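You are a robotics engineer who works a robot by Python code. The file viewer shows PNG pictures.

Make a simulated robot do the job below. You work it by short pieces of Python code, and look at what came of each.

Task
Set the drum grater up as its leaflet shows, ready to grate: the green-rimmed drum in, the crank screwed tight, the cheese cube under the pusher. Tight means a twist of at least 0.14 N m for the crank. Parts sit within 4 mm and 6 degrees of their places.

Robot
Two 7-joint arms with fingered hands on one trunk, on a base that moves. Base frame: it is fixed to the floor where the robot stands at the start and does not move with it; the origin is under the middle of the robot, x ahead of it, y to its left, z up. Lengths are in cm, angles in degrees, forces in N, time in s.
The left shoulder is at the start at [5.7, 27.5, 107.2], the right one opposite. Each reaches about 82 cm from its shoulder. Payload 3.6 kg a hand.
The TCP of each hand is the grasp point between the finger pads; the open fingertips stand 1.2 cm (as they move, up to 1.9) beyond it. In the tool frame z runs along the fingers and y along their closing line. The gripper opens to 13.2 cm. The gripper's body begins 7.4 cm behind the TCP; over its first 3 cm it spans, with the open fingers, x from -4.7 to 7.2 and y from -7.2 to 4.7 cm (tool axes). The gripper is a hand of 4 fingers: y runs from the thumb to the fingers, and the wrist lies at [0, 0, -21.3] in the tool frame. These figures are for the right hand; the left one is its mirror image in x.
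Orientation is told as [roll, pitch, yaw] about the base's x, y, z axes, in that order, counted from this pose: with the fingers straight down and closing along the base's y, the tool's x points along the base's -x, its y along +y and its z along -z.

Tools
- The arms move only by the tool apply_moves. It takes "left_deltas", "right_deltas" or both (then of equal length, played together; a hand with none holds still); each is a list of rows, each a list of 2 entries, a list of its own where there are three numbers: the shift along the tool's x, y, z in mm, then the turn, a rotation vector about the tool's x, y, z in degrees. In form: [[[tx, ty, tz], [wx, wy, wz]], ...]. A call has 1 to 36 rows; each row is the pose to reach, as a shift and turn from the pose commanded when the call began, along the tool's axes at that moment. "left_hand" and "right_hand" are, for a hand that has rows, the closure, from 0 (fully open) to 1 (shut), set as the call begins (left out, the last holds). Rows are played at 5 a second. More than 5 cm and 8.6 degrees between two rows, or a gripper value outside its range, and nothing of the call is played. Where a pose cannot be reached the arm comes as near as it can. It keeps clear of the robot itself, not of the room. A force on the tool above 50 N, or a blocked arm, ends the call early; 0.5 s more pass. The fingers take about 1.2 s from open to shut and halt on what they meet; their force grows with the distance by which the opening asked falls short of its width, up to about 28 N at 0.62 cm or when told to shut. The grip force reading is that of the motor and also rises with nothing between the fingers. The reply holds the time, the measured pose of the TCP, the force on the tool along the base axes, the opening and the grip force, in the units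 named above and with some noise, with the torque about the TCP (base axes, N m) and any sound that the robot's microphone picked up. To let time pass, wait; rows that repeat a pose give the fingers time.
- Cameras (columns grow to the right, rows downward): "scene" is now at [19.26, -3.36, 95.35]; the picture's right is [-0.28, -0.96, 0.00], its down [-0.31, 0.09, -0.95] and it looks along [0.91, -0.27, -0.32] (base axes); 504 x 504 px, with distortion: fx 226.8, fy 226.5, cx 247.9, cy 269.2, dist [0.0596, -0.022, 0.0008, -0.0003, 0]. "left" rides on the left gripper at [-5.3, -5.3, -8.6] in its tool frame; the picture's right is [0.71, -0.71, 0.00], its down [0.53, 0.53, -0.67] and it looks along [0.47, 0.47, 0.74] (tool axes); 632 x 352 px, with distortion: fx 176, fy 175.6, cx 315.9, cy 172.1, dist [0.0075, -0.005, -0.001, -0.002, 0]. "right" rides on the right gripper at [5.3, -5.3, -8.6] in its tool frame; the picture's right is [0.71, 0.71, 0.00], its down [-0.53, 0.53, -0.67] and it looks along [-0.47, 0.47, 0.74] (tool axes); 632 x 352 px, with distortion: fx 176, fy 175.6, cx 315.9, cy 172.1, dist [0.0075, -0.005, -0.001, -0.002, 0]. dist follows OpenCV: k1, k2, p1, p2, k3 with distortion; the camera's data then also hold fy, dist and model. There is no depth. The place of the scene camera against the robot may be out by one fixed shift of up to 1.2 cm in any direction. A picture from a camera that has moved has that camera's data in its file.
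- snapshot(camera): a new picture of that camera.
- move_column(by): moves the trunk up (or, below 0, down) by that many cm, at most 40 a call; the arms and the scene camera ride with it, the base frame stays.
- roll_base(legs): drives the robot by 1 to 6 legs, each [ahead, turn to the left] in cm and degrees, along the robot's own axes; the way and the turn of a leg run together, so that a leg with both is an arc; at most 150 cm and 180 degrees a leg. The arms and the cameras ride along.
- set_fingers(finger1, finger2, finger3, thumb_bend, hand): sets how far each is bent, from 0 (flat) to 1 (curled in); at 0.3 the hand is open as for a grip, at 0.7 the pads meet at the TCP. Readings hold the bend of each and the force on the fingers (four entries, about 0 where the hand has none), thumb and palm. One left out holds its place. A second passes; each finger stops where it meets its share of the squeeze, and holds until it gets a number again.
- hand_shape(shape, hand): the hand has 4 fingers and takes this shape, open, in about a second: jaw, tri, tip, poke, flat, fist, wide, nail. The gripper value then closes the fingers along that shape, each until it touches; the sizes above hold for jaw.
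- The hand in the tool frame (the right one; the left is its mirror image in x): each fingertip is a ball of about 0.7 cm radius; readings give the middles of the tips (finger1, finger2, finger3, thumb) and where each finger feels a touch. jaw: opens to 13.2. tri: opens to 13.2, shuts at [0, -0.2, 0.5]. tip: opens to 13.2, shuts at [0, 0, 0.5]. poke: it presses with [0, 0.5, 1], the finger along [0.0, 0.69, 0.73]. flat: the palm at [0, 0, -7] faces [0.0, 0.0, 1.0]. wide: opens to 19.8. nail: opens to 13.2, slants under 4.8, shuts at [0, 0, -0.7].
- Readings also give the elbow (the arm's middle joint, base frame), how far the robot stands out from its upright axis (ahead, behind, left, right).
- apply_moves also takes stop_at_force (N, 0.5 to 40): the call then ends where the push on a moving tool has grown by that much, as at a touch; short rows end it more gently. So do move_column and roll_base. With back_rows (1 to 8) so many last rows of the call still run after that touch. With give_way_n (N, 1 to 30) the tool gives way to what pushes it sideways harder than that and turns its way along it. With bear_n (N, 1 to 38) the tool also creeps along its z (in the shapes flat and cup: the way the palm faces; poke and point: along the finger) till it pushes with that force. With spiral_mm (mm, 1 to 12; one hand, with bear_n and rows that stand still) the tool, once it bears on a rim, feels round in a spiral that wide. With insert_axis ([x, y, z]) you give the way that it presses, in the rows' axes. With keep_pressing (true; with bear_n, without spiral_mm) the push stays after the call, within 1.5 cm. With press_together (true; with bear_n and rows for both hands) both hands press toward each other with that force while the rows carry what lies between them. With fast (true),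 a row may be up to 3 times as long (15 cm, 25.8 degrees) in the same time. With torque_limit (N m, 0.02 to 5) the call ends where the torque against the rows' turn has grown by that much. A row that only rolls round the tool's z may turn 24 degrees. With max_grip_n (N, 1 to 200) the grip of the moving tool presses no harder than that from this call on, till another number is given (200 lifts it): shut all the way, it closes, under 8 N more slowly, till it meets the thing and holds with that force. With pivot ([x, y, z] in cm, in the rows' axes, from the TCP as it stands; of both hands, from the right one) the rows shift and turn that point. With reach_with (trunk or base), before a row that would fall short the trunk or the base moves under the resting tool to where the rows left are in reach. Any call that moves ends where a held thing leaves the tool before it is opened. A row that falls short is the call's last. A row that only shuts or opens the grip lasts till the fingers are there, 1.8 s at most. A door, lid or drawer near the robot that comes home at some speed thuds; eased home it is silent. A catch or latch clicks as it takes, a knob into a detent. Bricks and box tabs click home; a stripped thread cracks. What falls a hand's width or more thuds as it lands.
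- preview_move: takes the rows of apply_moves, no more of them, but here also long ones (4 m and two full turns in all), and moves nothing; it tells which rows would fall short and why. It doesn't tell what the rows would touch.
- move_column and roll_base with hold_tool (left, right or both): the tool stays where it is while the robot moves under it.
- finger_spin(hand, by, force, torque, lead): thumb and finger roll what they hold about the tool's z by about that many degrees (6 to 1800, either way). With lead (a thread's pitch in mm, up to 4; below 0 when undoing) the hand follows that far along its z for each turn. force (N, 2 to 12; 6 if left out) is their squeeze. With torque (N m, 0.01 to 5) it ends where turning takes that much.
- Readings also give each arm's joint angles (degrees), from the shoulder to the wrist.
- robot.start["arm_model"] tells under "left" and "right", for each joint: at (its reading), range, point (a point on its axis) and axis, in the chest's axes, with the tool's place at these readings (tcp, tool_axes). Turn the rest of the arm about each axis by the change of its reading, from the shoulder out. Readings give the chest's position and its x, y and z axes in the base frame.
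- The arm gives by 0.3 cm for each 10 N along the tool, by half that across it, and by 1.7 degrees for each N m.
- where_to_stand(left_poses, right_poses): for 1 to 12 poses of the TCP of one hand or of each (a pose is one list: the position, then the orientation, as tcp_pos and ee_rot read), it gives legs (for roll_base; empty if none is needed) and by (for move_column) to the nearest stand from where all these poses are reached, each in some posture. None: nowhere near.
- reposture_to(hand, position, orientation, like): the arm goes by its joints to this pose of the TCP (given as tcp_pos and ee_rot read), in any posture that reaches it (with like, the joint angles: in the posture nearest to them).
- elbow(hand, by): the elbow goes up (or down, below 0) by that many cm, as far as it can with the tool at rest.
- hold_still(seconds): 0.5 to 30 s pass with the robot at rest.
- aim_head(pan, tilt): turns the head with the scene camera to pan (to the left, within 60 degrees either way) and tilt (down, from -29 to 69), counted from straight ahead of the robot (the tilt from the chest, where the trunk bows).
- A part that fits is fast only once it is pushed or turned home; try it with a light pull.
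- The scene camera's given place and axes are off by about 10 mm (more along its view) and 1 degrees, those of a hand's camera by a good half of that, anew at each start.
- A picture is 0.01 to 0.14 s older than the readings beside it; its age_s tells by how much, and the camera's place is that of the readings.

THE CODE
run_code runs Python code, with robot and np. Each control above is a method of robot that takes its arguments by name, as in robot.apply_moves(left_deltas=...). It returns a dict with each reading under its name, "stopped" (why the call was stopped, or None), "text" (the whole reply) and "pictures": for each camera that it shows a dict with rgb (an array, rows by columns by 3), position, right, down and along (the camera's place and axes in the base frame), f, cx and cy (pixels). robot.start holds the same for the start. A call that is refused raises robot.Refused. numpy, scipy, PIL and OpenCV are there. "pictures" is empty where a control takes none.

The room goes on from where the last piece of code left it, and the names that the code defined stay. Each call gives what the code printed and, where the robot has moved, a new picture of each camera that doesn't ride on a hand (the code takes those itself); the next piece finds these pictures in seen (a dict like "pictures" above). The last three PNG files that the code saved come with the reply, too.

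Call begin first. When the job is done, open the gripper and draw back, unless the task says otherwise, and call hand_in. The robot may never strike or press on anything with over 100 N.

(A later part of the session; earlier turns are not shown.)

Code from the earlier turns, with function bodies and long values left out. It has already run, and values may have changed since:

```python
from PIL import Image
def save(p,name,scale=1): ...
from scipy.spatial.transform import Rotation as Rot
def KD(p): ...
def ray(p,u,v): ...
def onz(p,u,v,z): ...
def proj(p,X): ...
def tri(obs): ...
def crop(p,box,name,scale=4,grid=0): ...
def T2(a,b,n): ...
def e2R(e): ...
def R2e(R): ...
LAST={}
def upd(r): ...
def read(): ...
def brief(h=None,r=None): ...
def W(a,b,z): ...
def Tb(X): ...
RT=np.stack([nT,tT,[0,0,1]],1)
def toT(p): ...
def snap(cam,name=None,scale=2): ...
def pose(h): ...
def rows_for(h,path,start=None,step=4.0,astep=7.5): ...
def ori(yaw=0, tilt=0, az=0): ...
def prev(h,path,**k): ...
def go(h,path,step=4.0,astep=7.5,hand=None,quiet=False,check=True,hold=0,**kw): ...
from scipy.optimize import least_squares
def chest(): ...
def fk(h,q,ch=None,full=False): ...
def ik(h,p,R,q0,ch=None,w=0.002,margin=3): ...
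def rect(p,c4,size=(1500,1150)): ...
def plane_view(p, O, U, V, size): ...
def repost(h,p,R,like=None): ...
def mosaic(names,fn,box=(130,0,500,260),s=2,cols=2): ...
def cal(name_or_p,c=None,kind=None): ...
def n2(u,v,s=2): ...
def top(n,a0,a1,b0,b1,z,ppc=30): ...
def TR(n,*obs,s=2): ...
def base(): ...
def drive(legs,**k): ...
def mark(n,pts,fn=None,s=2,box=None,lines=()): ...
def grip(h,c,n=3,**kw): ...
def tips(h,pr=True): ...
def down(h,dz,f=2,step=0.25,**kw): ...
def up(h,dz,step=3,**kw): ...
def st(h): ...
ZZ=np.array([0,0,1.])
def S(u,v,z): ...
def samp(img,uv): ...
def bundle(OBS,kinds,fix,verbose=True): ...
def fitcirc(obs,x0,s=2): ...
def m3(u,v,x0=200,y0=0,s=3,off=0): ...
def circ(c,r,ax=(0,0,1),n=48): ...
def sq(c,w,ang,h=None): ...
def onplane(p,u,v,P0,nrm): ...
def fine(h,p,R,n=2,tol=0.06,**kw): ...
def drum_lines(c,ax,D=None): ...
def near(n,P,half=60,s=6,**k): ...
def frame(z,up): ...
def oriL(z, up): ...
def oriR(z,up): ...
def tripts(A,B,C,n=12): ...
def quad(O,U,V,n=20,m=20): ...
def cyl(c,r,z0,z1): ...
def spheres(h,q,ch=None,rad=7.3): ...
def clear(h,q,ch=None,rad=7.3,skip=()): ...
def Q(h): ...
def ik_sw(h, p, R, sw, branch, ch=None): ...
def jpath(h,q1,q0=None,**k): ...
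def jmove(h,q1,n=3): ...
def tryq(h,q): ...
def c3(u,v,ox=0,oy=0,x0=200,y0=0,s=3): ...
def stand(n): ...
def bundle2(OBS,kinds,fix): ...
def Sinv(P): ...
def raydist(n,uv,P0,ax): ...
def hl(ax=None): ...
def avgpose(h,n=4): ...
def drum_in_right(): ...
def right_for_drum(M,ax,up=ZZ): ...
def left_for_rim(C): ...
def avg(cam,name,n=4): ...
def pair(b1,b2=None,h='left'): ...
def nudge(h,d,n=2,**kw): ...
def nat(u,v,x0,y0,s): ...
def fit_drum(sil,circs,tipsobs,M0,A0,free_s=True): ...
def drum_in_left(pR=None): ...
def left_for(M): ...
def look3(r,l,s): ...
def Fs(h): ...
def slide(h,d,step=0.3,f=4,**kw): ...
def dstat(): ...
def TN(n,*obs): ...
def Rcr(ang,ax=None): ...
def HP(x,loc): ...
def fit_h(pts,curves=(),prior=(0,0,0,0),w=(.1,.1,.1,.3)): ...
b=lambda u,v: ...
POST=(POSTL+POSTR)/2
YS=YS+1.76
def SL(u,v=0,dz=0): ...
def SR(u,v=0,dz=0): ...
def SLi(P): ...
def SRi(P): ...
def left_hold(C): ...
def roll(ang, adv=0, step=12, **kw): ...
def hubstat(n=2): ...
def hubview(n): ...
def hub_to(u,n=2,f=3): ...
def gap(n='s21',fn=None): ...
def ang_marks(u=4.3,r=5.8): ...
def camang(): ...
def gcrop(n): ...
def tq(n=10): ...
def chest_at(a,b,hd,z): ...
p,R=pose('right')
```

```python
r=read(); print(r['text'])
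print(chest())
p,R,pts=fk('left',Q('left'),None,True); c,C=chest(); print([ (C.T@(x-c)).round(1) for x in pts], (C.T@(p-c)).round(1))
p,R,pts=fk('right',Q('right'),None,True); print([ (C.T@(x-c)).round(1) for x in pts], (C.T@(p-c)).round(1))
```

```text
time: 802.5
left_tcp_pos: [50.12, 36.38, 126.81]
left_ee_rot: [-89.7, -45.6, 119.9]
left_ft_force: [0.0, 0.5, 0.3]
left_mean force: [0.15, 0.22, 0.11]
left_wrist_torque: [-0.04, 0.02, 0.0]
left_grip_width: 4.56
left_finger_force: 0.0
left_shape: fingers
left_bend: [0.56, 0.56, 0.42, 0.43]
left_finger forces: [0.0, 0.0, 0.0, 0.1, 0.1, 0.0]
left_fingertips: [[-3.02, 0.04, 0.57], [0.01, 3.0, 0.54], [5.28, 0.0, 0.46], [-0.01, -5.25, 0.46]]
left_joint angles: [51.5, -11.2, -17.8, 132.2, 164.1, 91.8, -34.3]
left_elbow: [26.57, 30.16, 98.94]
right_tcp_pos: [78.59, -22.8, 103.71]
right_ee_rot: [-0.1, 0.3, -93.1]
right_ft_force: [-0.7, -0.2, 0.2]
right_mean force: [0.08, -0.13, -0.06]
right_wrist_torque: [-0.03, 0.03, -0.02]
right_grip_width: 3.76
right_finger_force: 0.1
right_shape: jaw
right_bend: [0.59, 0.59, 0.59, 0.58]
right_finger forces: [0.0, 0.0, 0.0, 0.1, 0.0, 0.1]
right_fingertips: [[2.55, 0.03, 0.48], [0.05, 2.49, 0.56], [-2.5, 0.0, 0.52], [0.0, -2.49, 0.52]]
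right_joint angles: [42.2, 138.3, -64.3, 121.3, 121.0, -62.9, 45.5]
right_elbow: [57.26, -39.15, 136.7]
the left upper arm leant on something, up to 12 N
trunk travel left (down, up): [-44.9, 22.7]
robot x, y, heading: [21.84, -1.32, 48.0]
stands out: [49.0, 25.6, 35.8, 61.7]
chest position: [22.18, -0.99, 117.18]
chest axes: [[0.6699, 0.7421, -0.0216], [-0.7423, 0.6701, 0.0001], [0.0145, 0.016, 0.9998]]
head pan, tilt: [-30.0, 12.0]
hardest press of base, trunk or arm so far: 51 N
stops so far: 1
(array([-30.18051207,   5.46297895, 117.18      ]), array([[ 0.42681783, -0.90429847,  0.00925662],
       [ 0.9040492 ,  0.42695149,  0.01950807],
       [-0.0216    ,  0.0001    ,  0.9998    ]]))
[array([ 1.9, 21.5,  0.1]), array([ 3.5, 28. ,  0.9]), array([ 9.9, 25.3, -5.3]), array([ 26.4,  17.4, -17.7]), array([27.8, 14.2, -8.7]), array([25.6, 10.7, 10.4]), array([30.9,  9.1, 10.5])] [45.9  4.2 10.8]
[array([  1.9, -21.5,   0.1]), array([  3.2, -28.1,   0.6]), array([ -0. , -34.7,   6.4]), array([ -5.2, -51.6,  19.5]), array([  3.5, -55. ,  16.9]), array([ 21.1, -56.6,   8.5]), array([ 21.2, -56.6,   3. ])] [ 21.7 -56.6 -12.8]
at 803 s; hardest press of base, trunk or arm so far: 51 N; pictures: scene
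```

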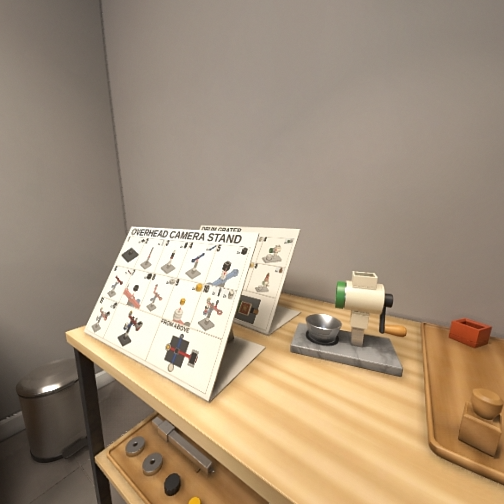

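```python
c,C=chest(); p,R=pose('left')
Rn=Rot.from_euler('z',20,degrees=True).as_matrix()@R
r=go('left',[(p+C[:,1]*22+C[:,0]*2-ZZ*6,Rn)],step=2.5)
r=read(); print([l for l in r['text'].split('\n') if 'leant' in l or 'left_joint' in l or 'hardest' in l or 'elbow' in l])
p,R,pts=fk('left',Q('left'),None,True); c,C=chest(); print([ (C.T@(x-c)).round(1) for x in pts], (C.T@(p-c)).round(1))
```

```text
left hand would fall short: row 6, 7, 8, 9, 10 (row 6: the arm would meet the robot's body; short by 1.3 cm and 1.0 degrees; another posture of the arm reaches the last pose; with reach_with the robot looks for a place from which the rows are in reach)
left fingertips at the last pose, as now bent (base frame): [[33.8, 54.2, 122.9], [33.8, 54.3, 118.7], [38.3, 50.4, 117.0], [38.3, 50.4, 124.5]]
Traceback (most recent call last):
  File "code124", line 3, in <module>
    r=go('left',[(p+C[:,1]*22+C[:,0]*2-ZZ*6,Rn)],step=2.5)
  File "code7", line 9, in go
    print(t); raise Exception('short')
              ^^^^^^^^^^^^^^^^^^^^^^^^
Exception: short
at 803 s; hardest press of base, trunk or arm so far: 51 N; pictures: scene
```

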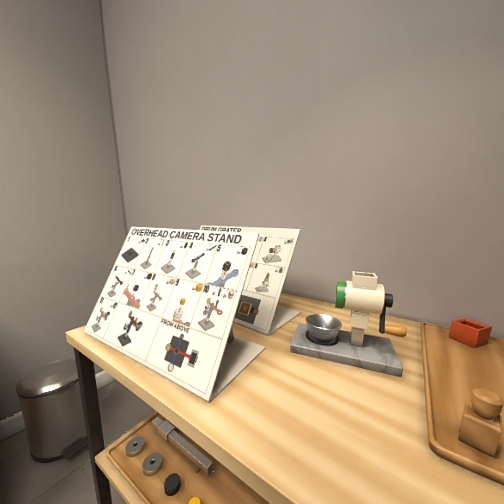

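```python
q=np.array([50,18,-18,122,140,75,-34.]); p,R,pts=fk('left',q,None,True); c,C=chest(); print(p.round(1),[ (C.T@(x-c)).round(1) for x in pts], (C.T@(p-c)).round(1))
for t in (0.25,.5,.75):
    pp,_,pt=fk('left',Q('left')*(1-t)+q*t,None,True); print(pp.round(1),(C.T@(pt[3]-c)).round(1))
r=repost('left',p,R,like=q)
r=read(); print([l for l in r['text'].split('\n') if 'leant' in l or 'left_joint' in l or 'hardest' in l or 'elbow' in l])
```

```text
[-28.4  64.4 131.3] [array([ 1.9, 21.5,  0.1]), array([ 3.4, 28.1,  0.8]), array([10.6, 30. , -4.9]), array([ 29.1,  32.9, -16.4]), array([33. , 27.7, -9.3]), array([35.3, 17.1,  7. ]), array([40. , 18.8,  9.2])] [53.8 23.6 15.3]
[-17.2  54.  127.3] [ 27.6  21.2 -17.9]
[-20.7  58.4 128.1] [ 28.5  25.1 -17.7]
[-24.5  61.8 129.5] [ 29.   29.  -17.2]
left p [-28.45  64.37 131.42] z [0.095 0.923 0.373] y [-0.914  0.229 -0.336] F [ 0.5 -0.2  0.5] T [ 0.03  0.01 -0.02] w 4.56 gf 0.1 ff [0.1, 0.1, 0.1, 0.0, 0.1, 0.0] q [77, 54, -58, 124, 161, 100, 8]
   the left upper arm leant on something, up to 12 N : 
   hardest press of base, trunk or arm so far : 51 N
   stops so far : 1
['left_joint angles: [77.4, 54.2, -58.0, 123.7, 161.1, 100.2, 7.6]', 'left_elbow: [9.07, 51.34, 118.98]', 'right_elbow: [57.14, -38.61, 136.66]', 'hardest press of base, trunk or arm so far: 51 N']
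at 806 s; hardest press of base, trunk or arm so far: 51 N; pictures: scene
```

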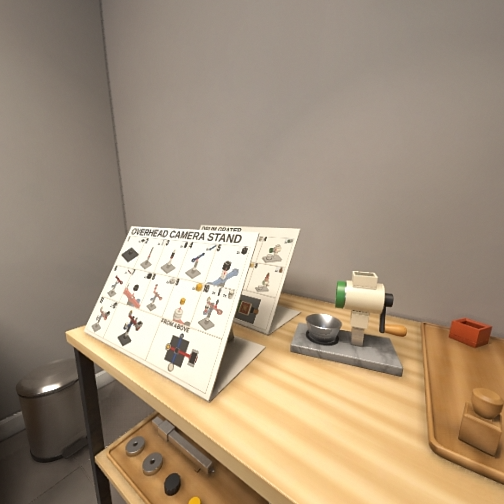

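```python
go('right',[(np.array([38,-6,106.]),ori(-77))],step=2)
r=upd(robot.elbow(hand='right',by=-8)); st('right')
r=drive([[3.5,0]]); st('right'); print(Q('left'))
r=drive([[0,13]]); st('right'); print(Q('left'))
c,C=chest(); print(c, fk('right',Q('right'),None,True)[2][1])
r=upd(robot.aim_head(pan=-60,tilt=20))
```

```text
right p [ 37.91  -6.   106.08] z [ 0.    -0.002 -1.   ] y [0.975 0.223 0.   ] F [ 0.4 -0.2  0. ] T [-0.02  0.04  0.01] w 3.76 gf 0.1 ff [0.1, 0.0, 0.0, 0.0, 0.0, 0.0] q [44, 138, -73, 101, 126, -69, 25]
   hardest press of base, trunk or arm so far : 51 N
   stops so far : 1
right p [ 37.91  -5.96 106.08] z [ 0.002 -0.003 -1.   ] y [0.975 0.223 0.002] F [-0.6  0.6 -0.8] T [-0.01  0.02  0.03] w 3.76 gf 0.1 ff [0.1, 0.0, 0.0, 0.0, 0.0, 0.0] q [88, 136, -95, 102, 106, -87, 34]
   hardest press of base, trunk or arm so far : 51 N
   stops so far : 1
base [-29.06   8.57  64.6 ] None [58.6, 25.0, 51.7, 71.8]
right p [ 39.52  -2.72 106.03] z [ 0.001 -0.005 -1.   ] y [0.975 0.222 0.   ] F [1.1 0.6 0.3] T [-0.04  0.04  0.01] w 3.76 gf 0.0 ff [0.0, 0.0, 0.0, 0.0, 0.0, 0.1] q [88, 136, -95, 102, 106, -87, 34]
   hardest press of base, trunk or arm so far : 51 N
   stops so far : 1
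[ 77.4  54.3 -58.1 123.7 161.1 100.2   7.8]
base [-28.23   8.17  77.7 ] None [58.4, 25.2, 51.7, 71.8]
right p [ 41.08  12.76 106.11] z [ 0.004 -0.004 -1.   ] y [0.901 0.434 0.002] F [-0.6  0.2  0.1] T [-0.02 -0.01  0.  ] w 3.76 gf 0.0 ff [0.0, 0.0, 0.1, 0.1, 0.0, 0.0] q [88, 136, -95, 102, 106, -87, 34]
   hardest press of base, trunk or arm so far : 51 N
   stops so far : 1
[ 77.2  54.3 -58.1 123.8 161.  100.2   7.8]
[-27.95870725   8.93326473 117.26      ] [ -0.06712054   6.84249079 119.16603683]
at 813 s; hardest press of base, trunk or arm so far: 51 N; pictures: scene
```

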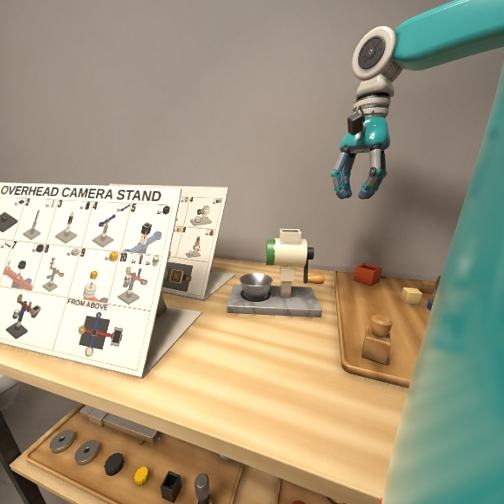

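```python
q0=Q('right'); P=np.array([44,4,104.]); 
q1,e=ik('right',P,ori(-36),np.array([0,88,11,95,90,-100,20.])); print(q1,e)
c,C=chest()
for t in np.linspace(0,1,7):
    pp,RR,pt=fk('right',q0*(1-t)+q1*t,None,True); print(pp.round(1),RR[:,2].round(2),'elbow',pt[3].round(1))
for path in ([(np.array([50,4,100.]),ori(-36))],[(np.array([56.4,3.8,92.]),ori(-36))],[(np.array([56.4,3.8,92.]),ori(-36)),(np.array([56.4,3.8,84.]),ori(-36))]):
    print(robot.preview_move(right_deltas=rows_for('right',path))['text'])
```

```text
[ -49.5   69.3   70.    94.4   83.2 -112.    -3.2] 0.0
[ 41.1  12.6 106.2] [ 0.  0. -1.] elbow [ 24.2 -10.9 128.1]
[ 41.6  19.3 110.5] [ 0.17 -0.12 -0.98] elbow [ 26.4  -4.7 131.3]
[ 39.4  25.9 109.4] [ 0.22 -0.14 -0.97] elbow [ 28.7   0.6 129.6]
[ 37.1  28.8 105.9] [ 0.14 -0.11 -0.98] elbow [ 30.6   2.6 124.5]
[ 37.4  26.6 102.6] [ 0.02 -0.07 -1.  ] elbow [ 31.    0.1 118.7]
[ 40.6  18.4 101.3] [-0.05 -0.01 -1.  ] elbow [ 29.3  -6.4 114.7]
[ 44.   4. 104.] [ 0.  0. -1.] elbow [ 24.8 -15.  114.8]
every row is in reach
right fingertips at the last pose, as now bent (base frame): [[96.9, -23.5, 99.4], [100.4, -24.0, 99.4], [100.0, -27.5, 99.3], [96.5, -27.0, 99.3]]
every row is in reach
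right fingertips at the last pose, as now bent (base frame): [[103.0, -25.5, 91.4], [106.5, -26.0, 91.4], [106.0, -29.5, 91.3], [102.5, -29.0, 91.3]]
every row is in reach
right fingertips at the last pose, as now bent (base frame): [[103.0, -25.5, 83.4], [106.5, -26.0, 83.4], [106.0, -29.5, 83.3], [102.5, -29.0, 83.3]]
at 813 s; hardest press of base, trunk or arm so far: 51 N; pictures: scene
```

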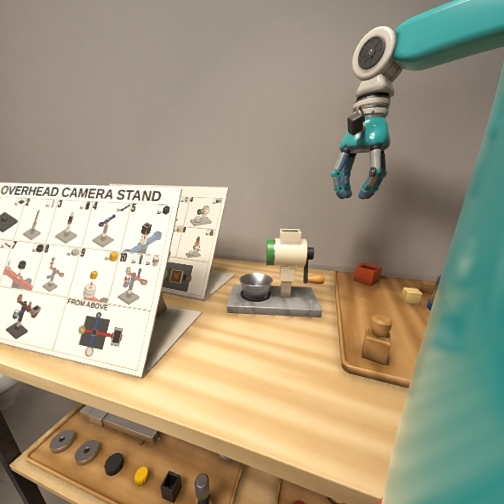

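```python
def st(h):
    p,R=pose(h); F=RT.T@np.array(LAST.get(h+'_mean force',LAST[h+'_ft_force']))
    print(h,'p',p.round(2),'z',R[:,2].round(3),'yaw %.1f'%(np.degrees(np.arctan2(R[1,1],R[0,1]))-90),'F',F.round(1),'T',(RT.T@np.array(LAST[h+'_wrist_torque'])).round(2),'w',LAST[h+'_grip_width'],'ff',LAST[h+'_finger forces'],'q',np.round(Q(h)).astype(int).tolist())
    for l in LAST['text'].split('\n'):
        if any(k in l for k in ('leant','sound','heard','stopped','touch')) and 'stops so far' not in l: print('   ',l)
go('right',[(np.r_[POST,106],ori(YS-90))],step=2.5,hand=0.4)
fine('right',np.r_[POST,102.5],ori(YS-90))
avg('right','r113',5); mark('r113',{},'a.png',s=4,box=(180,60,460,300),lines=hl())
go('right',[(np.r_[POST,102.5],ori(YS))],astep=8); fine('right',np.r_[POST,102.5],ori(YS))
avg('right','r114',5); mark('r114',{},'b.png',s=4,box=(180,60,460,300),lines=hl())
```

```text
right p [ 36.45  24.8  106.16] z [-0.001  0.005 -1.   ] yaw -77.0 F [ 1.1 -0.5  0.3] T [-0.01  0.02  0.03] w 7.85 ff [0.0, 0.0, 0.0, 0.0, 0.0, 0.0] q [86, 119, -88, 104, 108, -86, 66]
right p [ 36.27  24.85 102.42] z [-0.001 -0.005 -1.   ] yaw -77.0 F [ 0.1  0.2 -0.1] T [ 0.03  0.02 -0.02] w 7.85 ff [0.1, 0.1, 0.0, 0.0, 0.0, 0.0] q [83, 118, -92, 106, 106, -79, 66]
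right p [ 36.37  24.98 102.68] z [-0.003  0.003 -1.   ] yaw 13.4 F [-0.4  0.2 -0.2] T [-0.04 -0.02  0.01] w 7.85 ff [0.1, 0.0, 0.1, 0.0, 0.0, 0.0] q [87, 119, -95, 105, 106, -80, -24]
right p [ 36.41  24.93 102.47] z [ 0.006  0.005 -1.   ] yaw 12.8 F [ 0.1 -0.1 -0. ] T [0.03 0.03 0.02] w 7.85 ff [0.0, 0.0, 0.1, 0.1, 0.0, 0.0] q [87, 119, -95, 106, 105, -79, -23]
at 822 s; hardest press of base, trunk or arm so far: 51 N; pictures: scene, a.png, b.png
```

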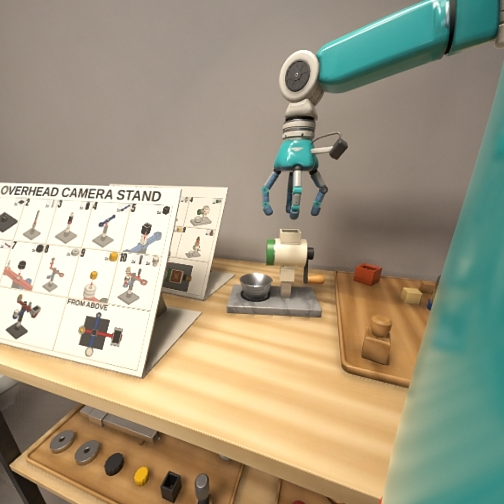

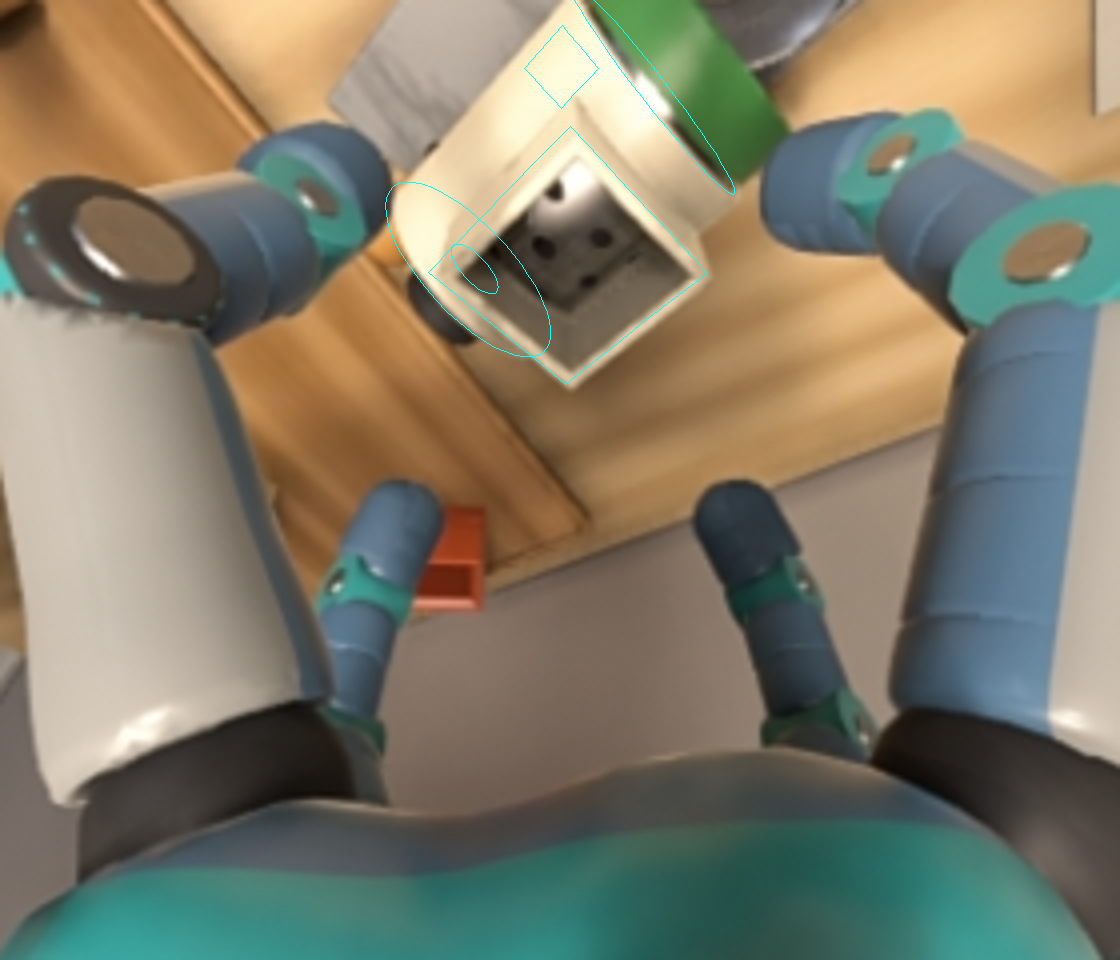

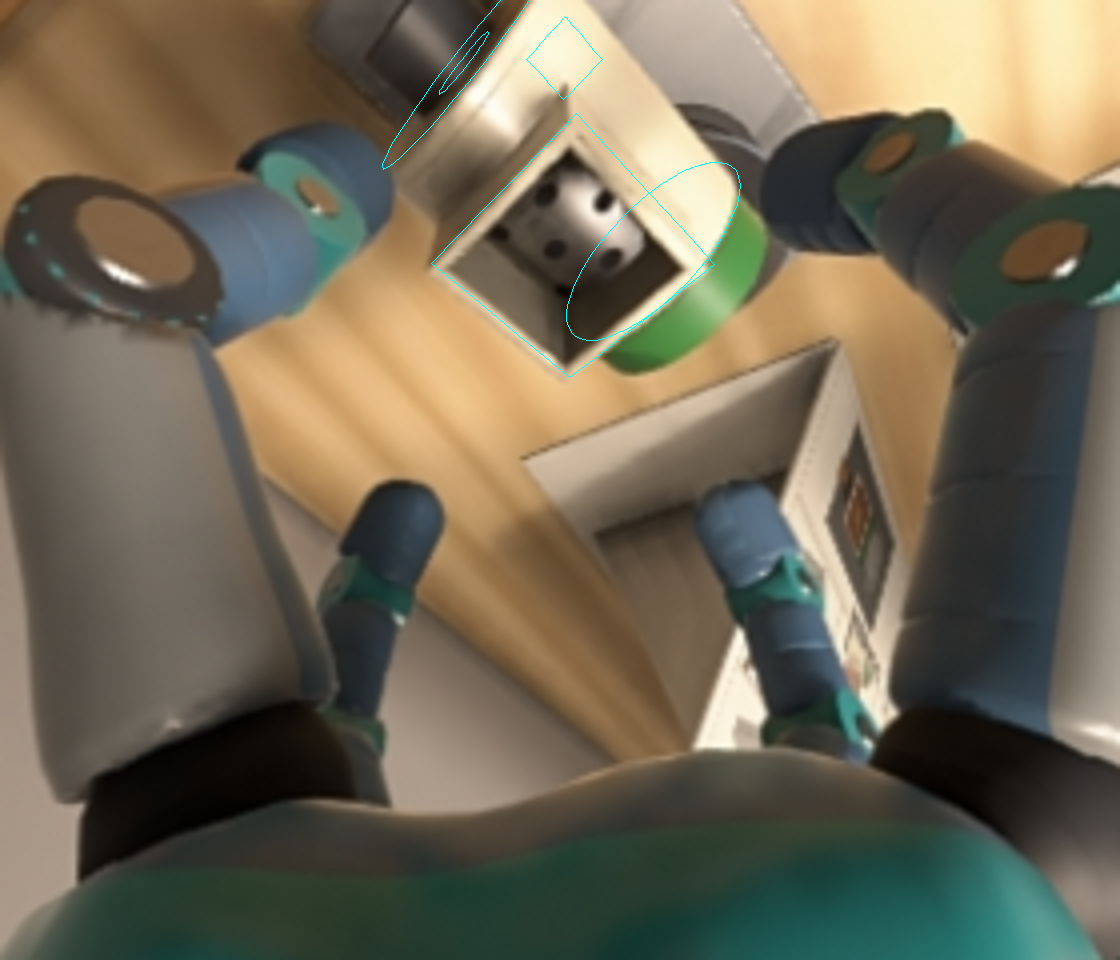

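```python
def fit_sq(obs,c0,ang0,ws,fixz=None,show=True):
    # obs: (pic,uv,width_index,dz); corner chosen as the nearest; params cx,cy,cz,ang,widths
    def corners(x,k,dz):
        a=np.radians(x[3]); e1=np.array([np.cos(a),np.sin(a),0]); e2=np.array([-np.sin(a),np.cos(a),0])
        return np.array([x[:3]+[0,0,dz]+x[4+k]/2*(i*e1+j*e2) for i,j in ((1,1),(1,-1),(-1,-1),(-1,1))])
    x0=np.r_[c0,ang0,ws].astype(float)
    idx=[int(np.argmin(np.linalg.norm(proj(cal(n),corners(x0,k,dz))-uv,axis=1))) for n,uv,k,dz in obs]
    def f(x):
        r=[]
        for (n,uv,k,dz),i in zip(obs,idx): r+=list(proj(cal(n),corners(x,k,dz))[i]-uv)
        return np.r_[r,(x[2]-x0[2])*(100 if fixz else 0.3),(x[4:]-x0[4:])*0.1]
    o=least_squares(f,x0)
    if show: print('c',o.x[:3].round(2),'ang %.1f'%o.x[3],'w',o.x[4:].round(2),'rms %.2f'%np.sqrt(np.mean(o.fun**2)))
    return o.x
N=lambda u,v:np.array(nat(u,v,180,60,4))
o1=[('r113',N(*p),0,0) for p in [(711,275),(571,390),(432,273)]]+[('r113',N(*p),1,0) for p in [(575,157),(456,268),(691,273),(570,372)]]
o2=[('r114',N(*p),0,0) for p in [(432,264),(708,266),(566,380)]]+[('r114',N(*p),1,0) for p in [(570,146),(452,262),(686,266),(566,364)]]
for o in (o1,o2): fit_sq(o,[*POST,97.85],YS,[4.25,3.5],fixz=True)
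xc=fit_sq(o1+o2,[*POST,97.85],YS,[4.25,3.5])
go('right',[(np.r_[POST,106],ori(YS)),(np.array([50,10,102.]),ori(-20)),(np.array([56.4,3.8,92.]),ori(-36))],step=3)
fine('right',np.array([56.4,3.8,90.]),ori(-36))
avg('right','r115',5); mark('r115',{},'a.png',s=4,box=(180,60,460,300),lines=[sq([56.4,3.8,85.3],4.9,54),sq([56.4,3.8,80.75],4.9,54)])
```

```text
c [36.5  24.98 97.85] ang 12.9 w [4.29 3.57] rms 0.51
c [36.51 24.9  97.85] ang 12.9 w [4.18 3.53] rms 0.34
c [36.54 24.95 97.75] ang 12.9 w [4.27 3.58] rms 0.50
right p [56.59  3.79 92.01] z [-0.005  0.002 -1.   ] yaw -35.7 F [-0.4  0.5  0. ] T [-0.01 -0.   -0.02] w 7.85 ff [0.1, 0.0, 0.1, 0.0, 0.0, 0.1] q [72, 107, -138, 50, 155, -61, -46]
right p [56.46  3.9  90.05] z [ 0.004 -0.001 -1.   ] yaw -35.8 F [ 0.1 -0.2  0. ] T [ 0.01 -0.06  0.  ] w 7.85 ff [0.1, 0.0, 0.1, 0.0, 0.0, 0.1] q [57, 105, -126, 51, 158, -58, -47]
at 828 s; hardest press of base, trunk or arm so far: 51 N; pictures: scene, a.png
```

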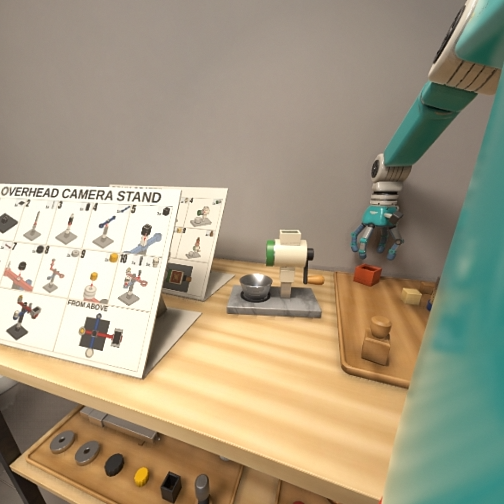

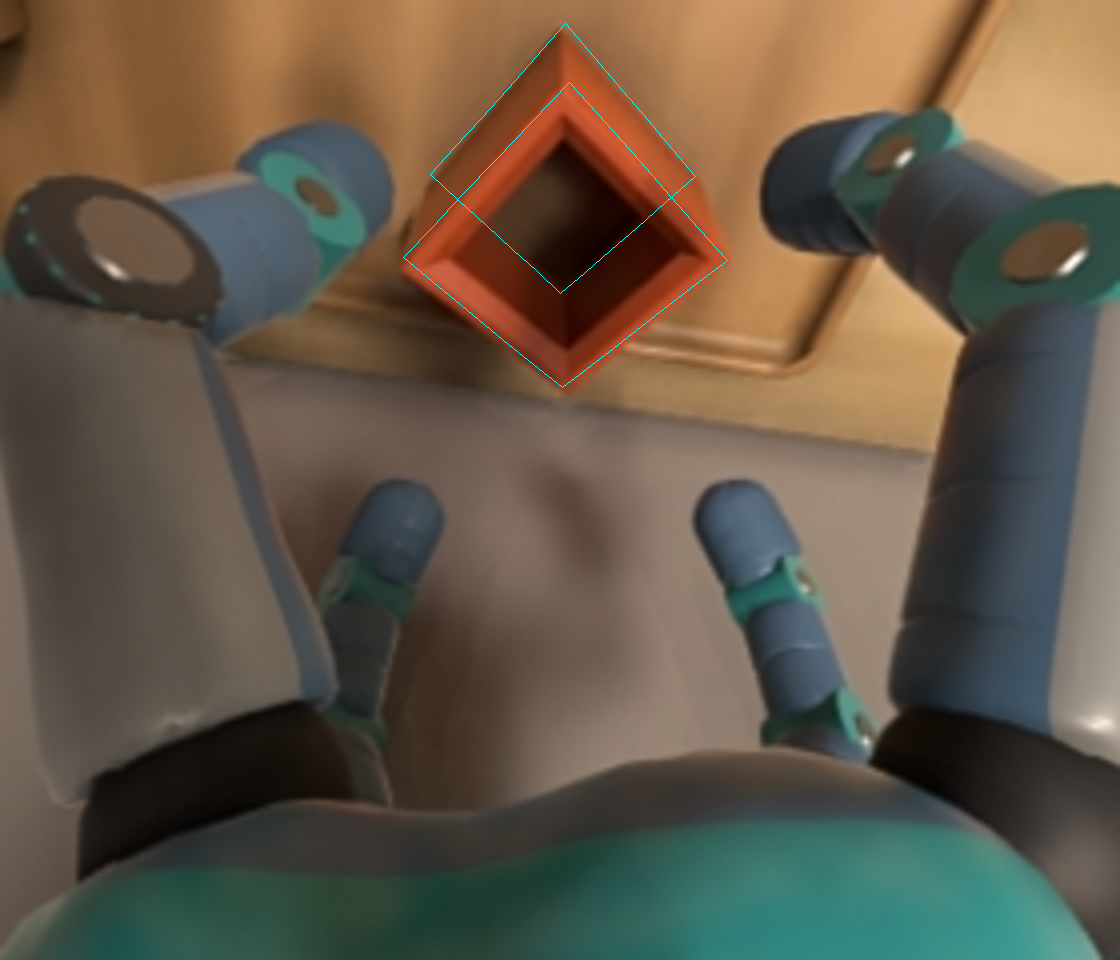

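```python
o=[('r115',N(*p),0,0) for p in [(401,258),(729,262),(565,395),(567,84)]]+[('r115',N(564,28),0,-4.55)]
xh=fit_sq(o,[56.4,3.8,85.3],54,[4.9],fixz=True)
r=upd(robot.elbow(hand='right',by=-7)); st('right')
yh=xh[3]-90
fine('right',np.r_[xh[:2],88],ori(yh))
go('right',[(np.r_[xh[:2],84.3],ori(yh))],step=0.5,stop_at_force=3)
fine('right',np.r_[xh[:2],84.3],ori(yh))
avg('right','r116',5); mark('r116',{},'a.png',s=4,box=(180,60,460,300),lines=[sq(xh[:3],xh[4],xh[3]),sq([*xh[:2],80.75],xh[4],xh[3])])
```

```text
c [56.48  3.81 85.3 ] ang 54.4 w [4.97] rms 0.46
right p [56.47  3.87 90.06] z [ 0.003 -0.002 -1.   ] yaw -35.8 F [ 0.4  0.4 -1.1] T [ 0.   -0.01 -0.01] w 7.85 ff [0.0, 0.1, 0.1, 0.1, 0.0, 0.1] q [-37, 96, 2, 49, 120, -70, -32]
right p [56.32  3.72 87.93] z [-0.001  0.007 -1.   ] yaw -35.3 F [-0.6  0.1  0.1] T [-0.02 -0.02  0.02] w 7.85 ff [0.0, 0.1, 0.0, 0.0, 0.1, 0.1] q [-32, 93, -1, 49, 118, -70, -32]
right p [56.58  3.9  84.23] z [ 0.002 -0.003 -1.   ] yaw -35.8 F [-0.6 -0.1 -0.3] T [-0.05 -0.    0.01] w 7.85 ff [0.0, 0.0, 0.0, 0.0, 0.0, 0.0] q [-21, 88, -8, 45, 111, -69, -32]
right p [56.59  3.96 84.27] z [-0.001  0.005 -1.   ] yaw -35.8 F [-0.1 -0.   0.2] T [ 0.01  0.01 -0.01] w 7.85 ff [0.0, 0.0, 0.0, 0.1, 0.0, 0.0] q [-21, 88, -7, 44, 111, -70, -33]
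at 838 s; hardest press of base, trunk or arm so far: 51 N; pictures: scene, a.png
```

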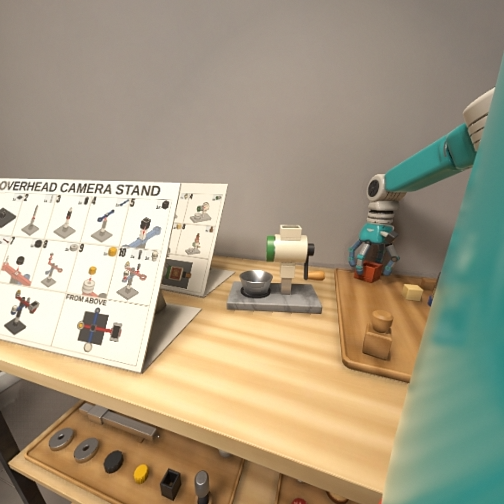

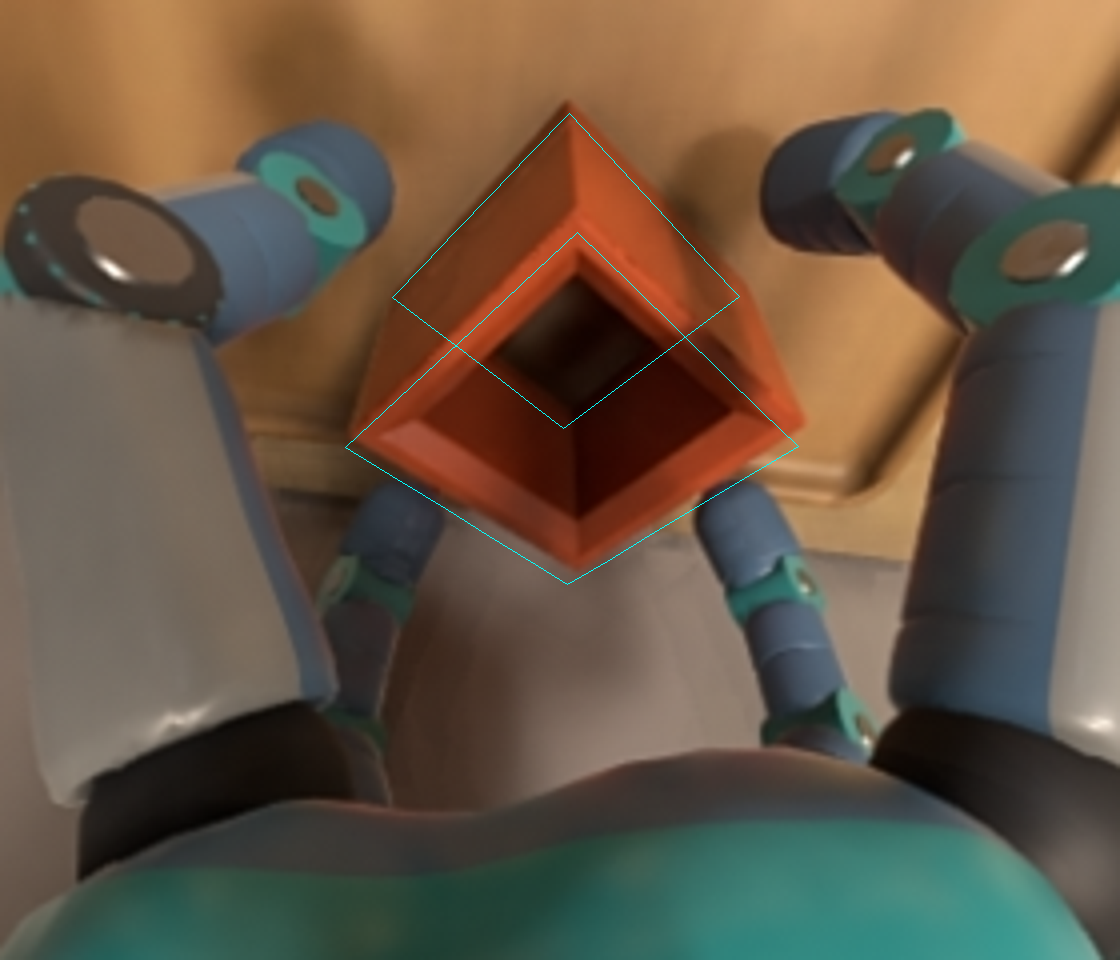

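```python
oa=[('r115',N(*p),0,0) for p in [(401,258),(729,262),(565,395),(567,84)]]
ob=[('r116',N(*p),0,0) for p in [(351,430),(805,425),(580,570),(578,207)]]
x=fit_sq(oa+ob,[56.4,3.8,85.3],54,[4.9])
for H in (4.2,4.5):
    fit_sq(ob+[('r116',N(569,100),0,-H)],[56.4,3.8,80.75+H],54,[4.9],fixz=True)
    fit_sq(oa+[('r115',N(564,28),0,-H)],[56.4,3.8,80.75+H],54,[4.9],fixz=True)
print(avgpose('right',3)[0])
```

```text
c [57.    4.   84.22] ang 55.2 w [5.46] rms 0.85
c [56.37  3.89 84.95] ang 55.8 w [5.08] rms 0.36
c [56.65  3.84 84.95] ang 54.5 w [5.11] rms 0.40
c [56.14  3.84 85.25] ang 55.8 w [4.88] rms 0.47
c [56.51  3.82 85.25] ang 54.4 w [4.99] rms 0.44
[56.5943034   3.95949014 84.27      ]
at 840 s; hardest press of base, trunk or arm so far: 51 N; pictures: scene
```

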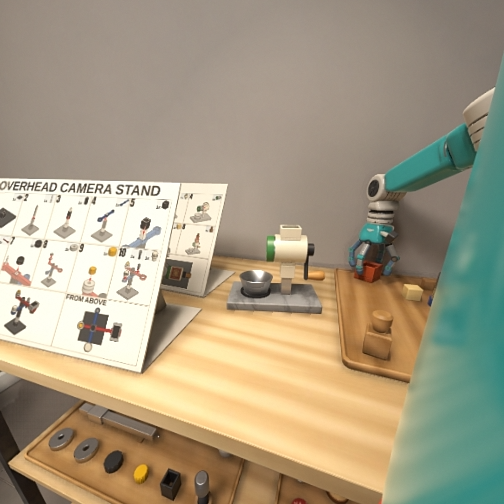

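```python
p,R=pose('right')
go('right',[(p+[-0.3,-0.08,-0.15],ori(-34.5))],step=0.3,hold=1)
grip('right',0.56,n=3,max_grip_n=5)
grip('right',1.0,n=6,max_grip_n=5)
grip('right',1.0,n=3,max_grip_n=12); print(LAST['right_touch']); 
avg('right','r117',5); pg,Rg=avgpose('right',2)
up('right',1.0,step=0.25); up('right',5,step=1.0)
avg('right','r118',5)
im=Image.new('RGB',(1600,800))
im.paste(mark('r117',{},None,s=4,box=(220,50,420,250)),(0,0)); im.paste(mark('r118',{},None,s=4,box=(220,50,420,250)),(800,0)); im.save('a.png')
```

```text
right p [56.16  3.87 84.21] z [-0.002  0.003 -1.   ] yaw -34.5 F [0.4 0.5 0.4] T [ 0.03  0.01 -0.02] w 7.85 ff [0.0, 0.0, 0.0, 0.0, 0.0, 0.0] q [-23, 88, -6, 46, 112, -69, -33]
right p [56.19  3.87 84.22] z [-0.002  0.003 -1.   ] yaw -34.5 F [ 0.1  0.1 -0.1] T [ 0.01 -0.01 -0.01] w 5.67 ff [0.0, 0.0, 0.0, 0.0, 0.0, 0.1] q [-23, 88, -6, 46, 112, -69, -33]
right p [56.19  3.87 84.19] z [-0.002  0.003 -1.   ] yaw -34.5 F [ 0.1 -0.1  0.1] T [ 0.03 -0.   -0.01] w 4.69 ff [5.0, 5.7, 5.1, 0.0, 5.3, 0.0] q [-23, 88, -6, 46, 112, -69, -33]
    right_touch: [[2.56, -0.01, 0.49], [-0.05, 2.56, 0.51], [-2.65, -0.04, 0.51], [0.09, -2.55, 0.57]]
right p [56.19  3.87 84.2 ] z [-0.002  0.003 -1.   ] yaw -34.5 F [ 0.2 -0.1 -0.3] T [0.01 0.   0.01] w 4.58 ff [10.4, 10.8, 10.8, 0.1, 11.2, 0.0] q [-23, 88, -6, 46, 112, -69, -33]
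    right_touch: [[2.49, -0.03, 0.48], [-0.03, 2.57, 0.56], [-2.56, 0.06, 0.52], [0.04, -2.48, 0.53]]
[[2.49, -0.03, 0.48], [-0.03, 2.57, 0.56], [-2.56, 0.06, 0.52], [0.04, -2.48, 0.53]]
right p [56.26  3.73 85.13] z [-0.002  0.003 -1.   ] yaw -34.5 F [ 0.5  0.5 -0.6] T [-0.02  0.   -0.01] w 4.59 ff [10.5, 10.7, 10.8, 0.0, 11.1, 0.1] q [-26, 89, -5, 47, 113, -69, -33]
    right_touch: [[2.45, -0.02, 0.59], [0.03, 2.63, 0.51], [-2.58, -0.02, 0.57], [0.0, -2.56, 0.5]]
right p [56.18  3.76 90.2 ] z [-0.002  0.003 -1.   ] yaw -34.5 F [-0.6 -0.1 -1.1] T [-0.01 -0.03  0.02] w 4.59 ff [10.4, 10.5, 10.8, 0.0, 11.1, 0.0] q [-43, 97, 6, 50, 124, -70, -34]
    right_touch: [[2.5, 0.08, 0.51], [-0.01, 2.61, 0.49], [-2.61, 0.05, 0.53], [0.01, -2.53, 0.49]]
at 848 s; hardest press of base, trunk or arm so far: 51 N; pictures: scene, a.png
```

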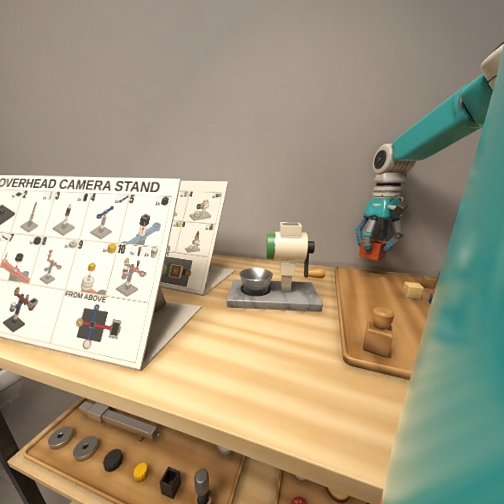

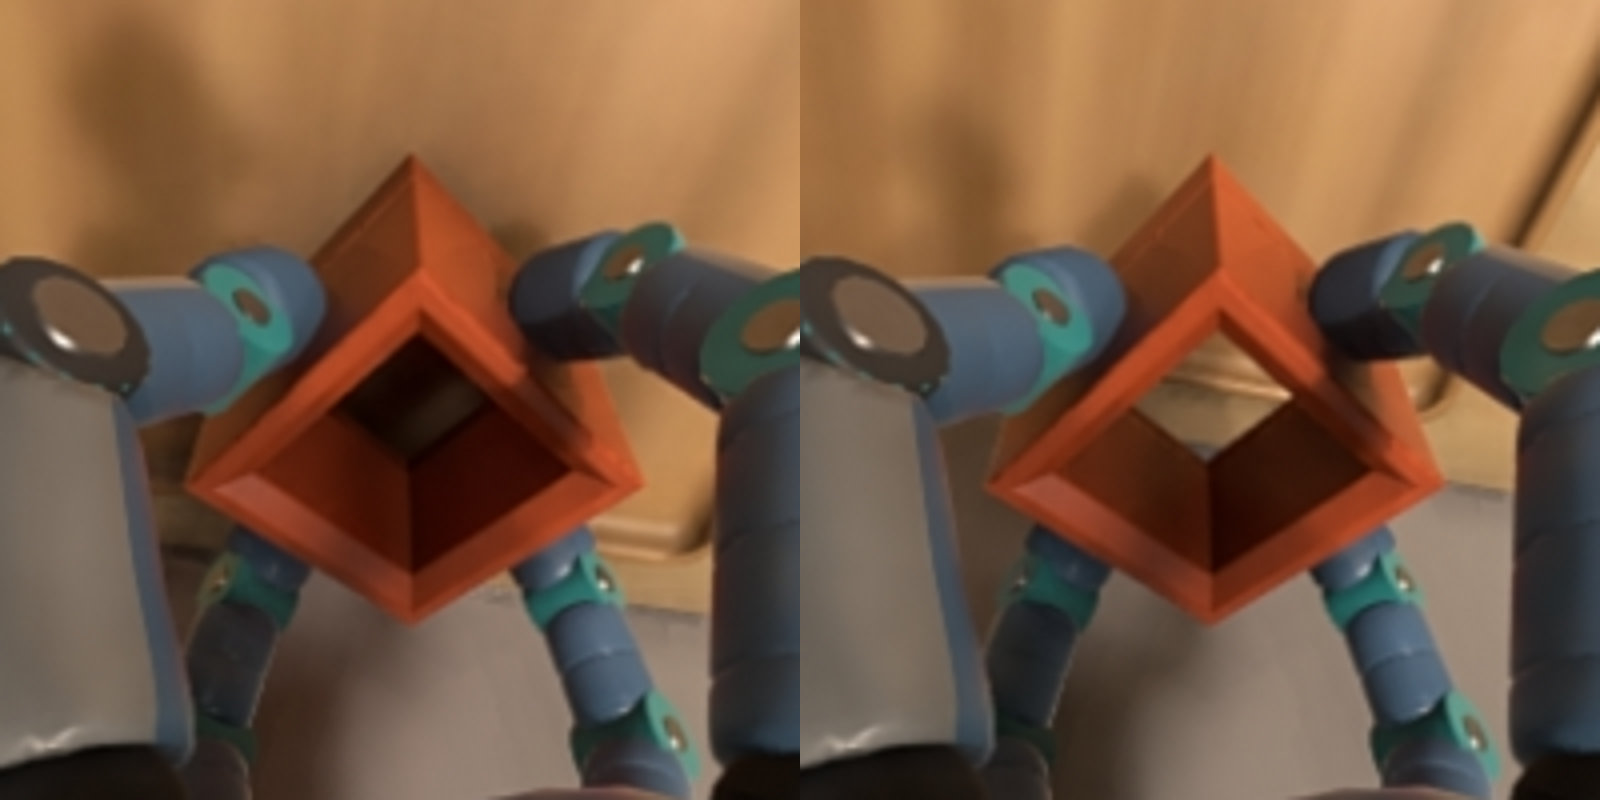

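```python
CC=np.array([36.52,24.94]); YC=12.9
go('right',[(np.array([52,5,100.]),ori(-34.5)),(np.array([44,14,106.5]),ori(-10)),(np.r_[CC,106.5],ori(YC))],step=2.5)
fine('right',np.r_[CC,105.0],ori(YC))
avg('right','r119',6); mark('r119',{},'a.png',s=6,box=(240,40,400,220),lines=[sq([*CC,97.8],4.25,YC),sq([*CC,97.8],3.55,YC)])
mark('r119',{},'b.png',s=6,box=(240,40,400,220))
```

```text
right p [ 36.58  25.1  106.45] z [ 0.    -0.002 -1.   ] yaw 12.7 F [ 0.3 -0.7  0.1] T [ 0.02  0.01 -0.01] w 4.59 ff [10.6, 12.0, 10.8, 0.1, 11.3, 0.1] q [-44, 100, 52, 97, 103, -97, -21]
    right_touch: [[2.52, -0.01, 0.5], [0.0, 2.51, 0.54], [-2.58, 0.09, 0.53], [0.04, -2.56, 0.5]]
right p [ 36.5   25.23 105.03] z [ 0.    -0.002 -1.   ] yaw 13.2 F [ 0.2 -0.  -0.5] T [-0.02  0.02 -0.01] w 4.59 ff [10.6, 11.9, 10.8, 0.0, 11.4, 0.0] q [-44, 100, 50, 98, 103, -94, -22]
    right_touch: [[2.47, 0.0, 0.48], [-0.02, 2.56, 0.56], [-2.64, -0.01, 0.54], [0.04, -2.44, 0.44]]
at 855 s; hardest press of base, trunk or arm so far: 51 N; pictures: scene, a.png, b.png
```

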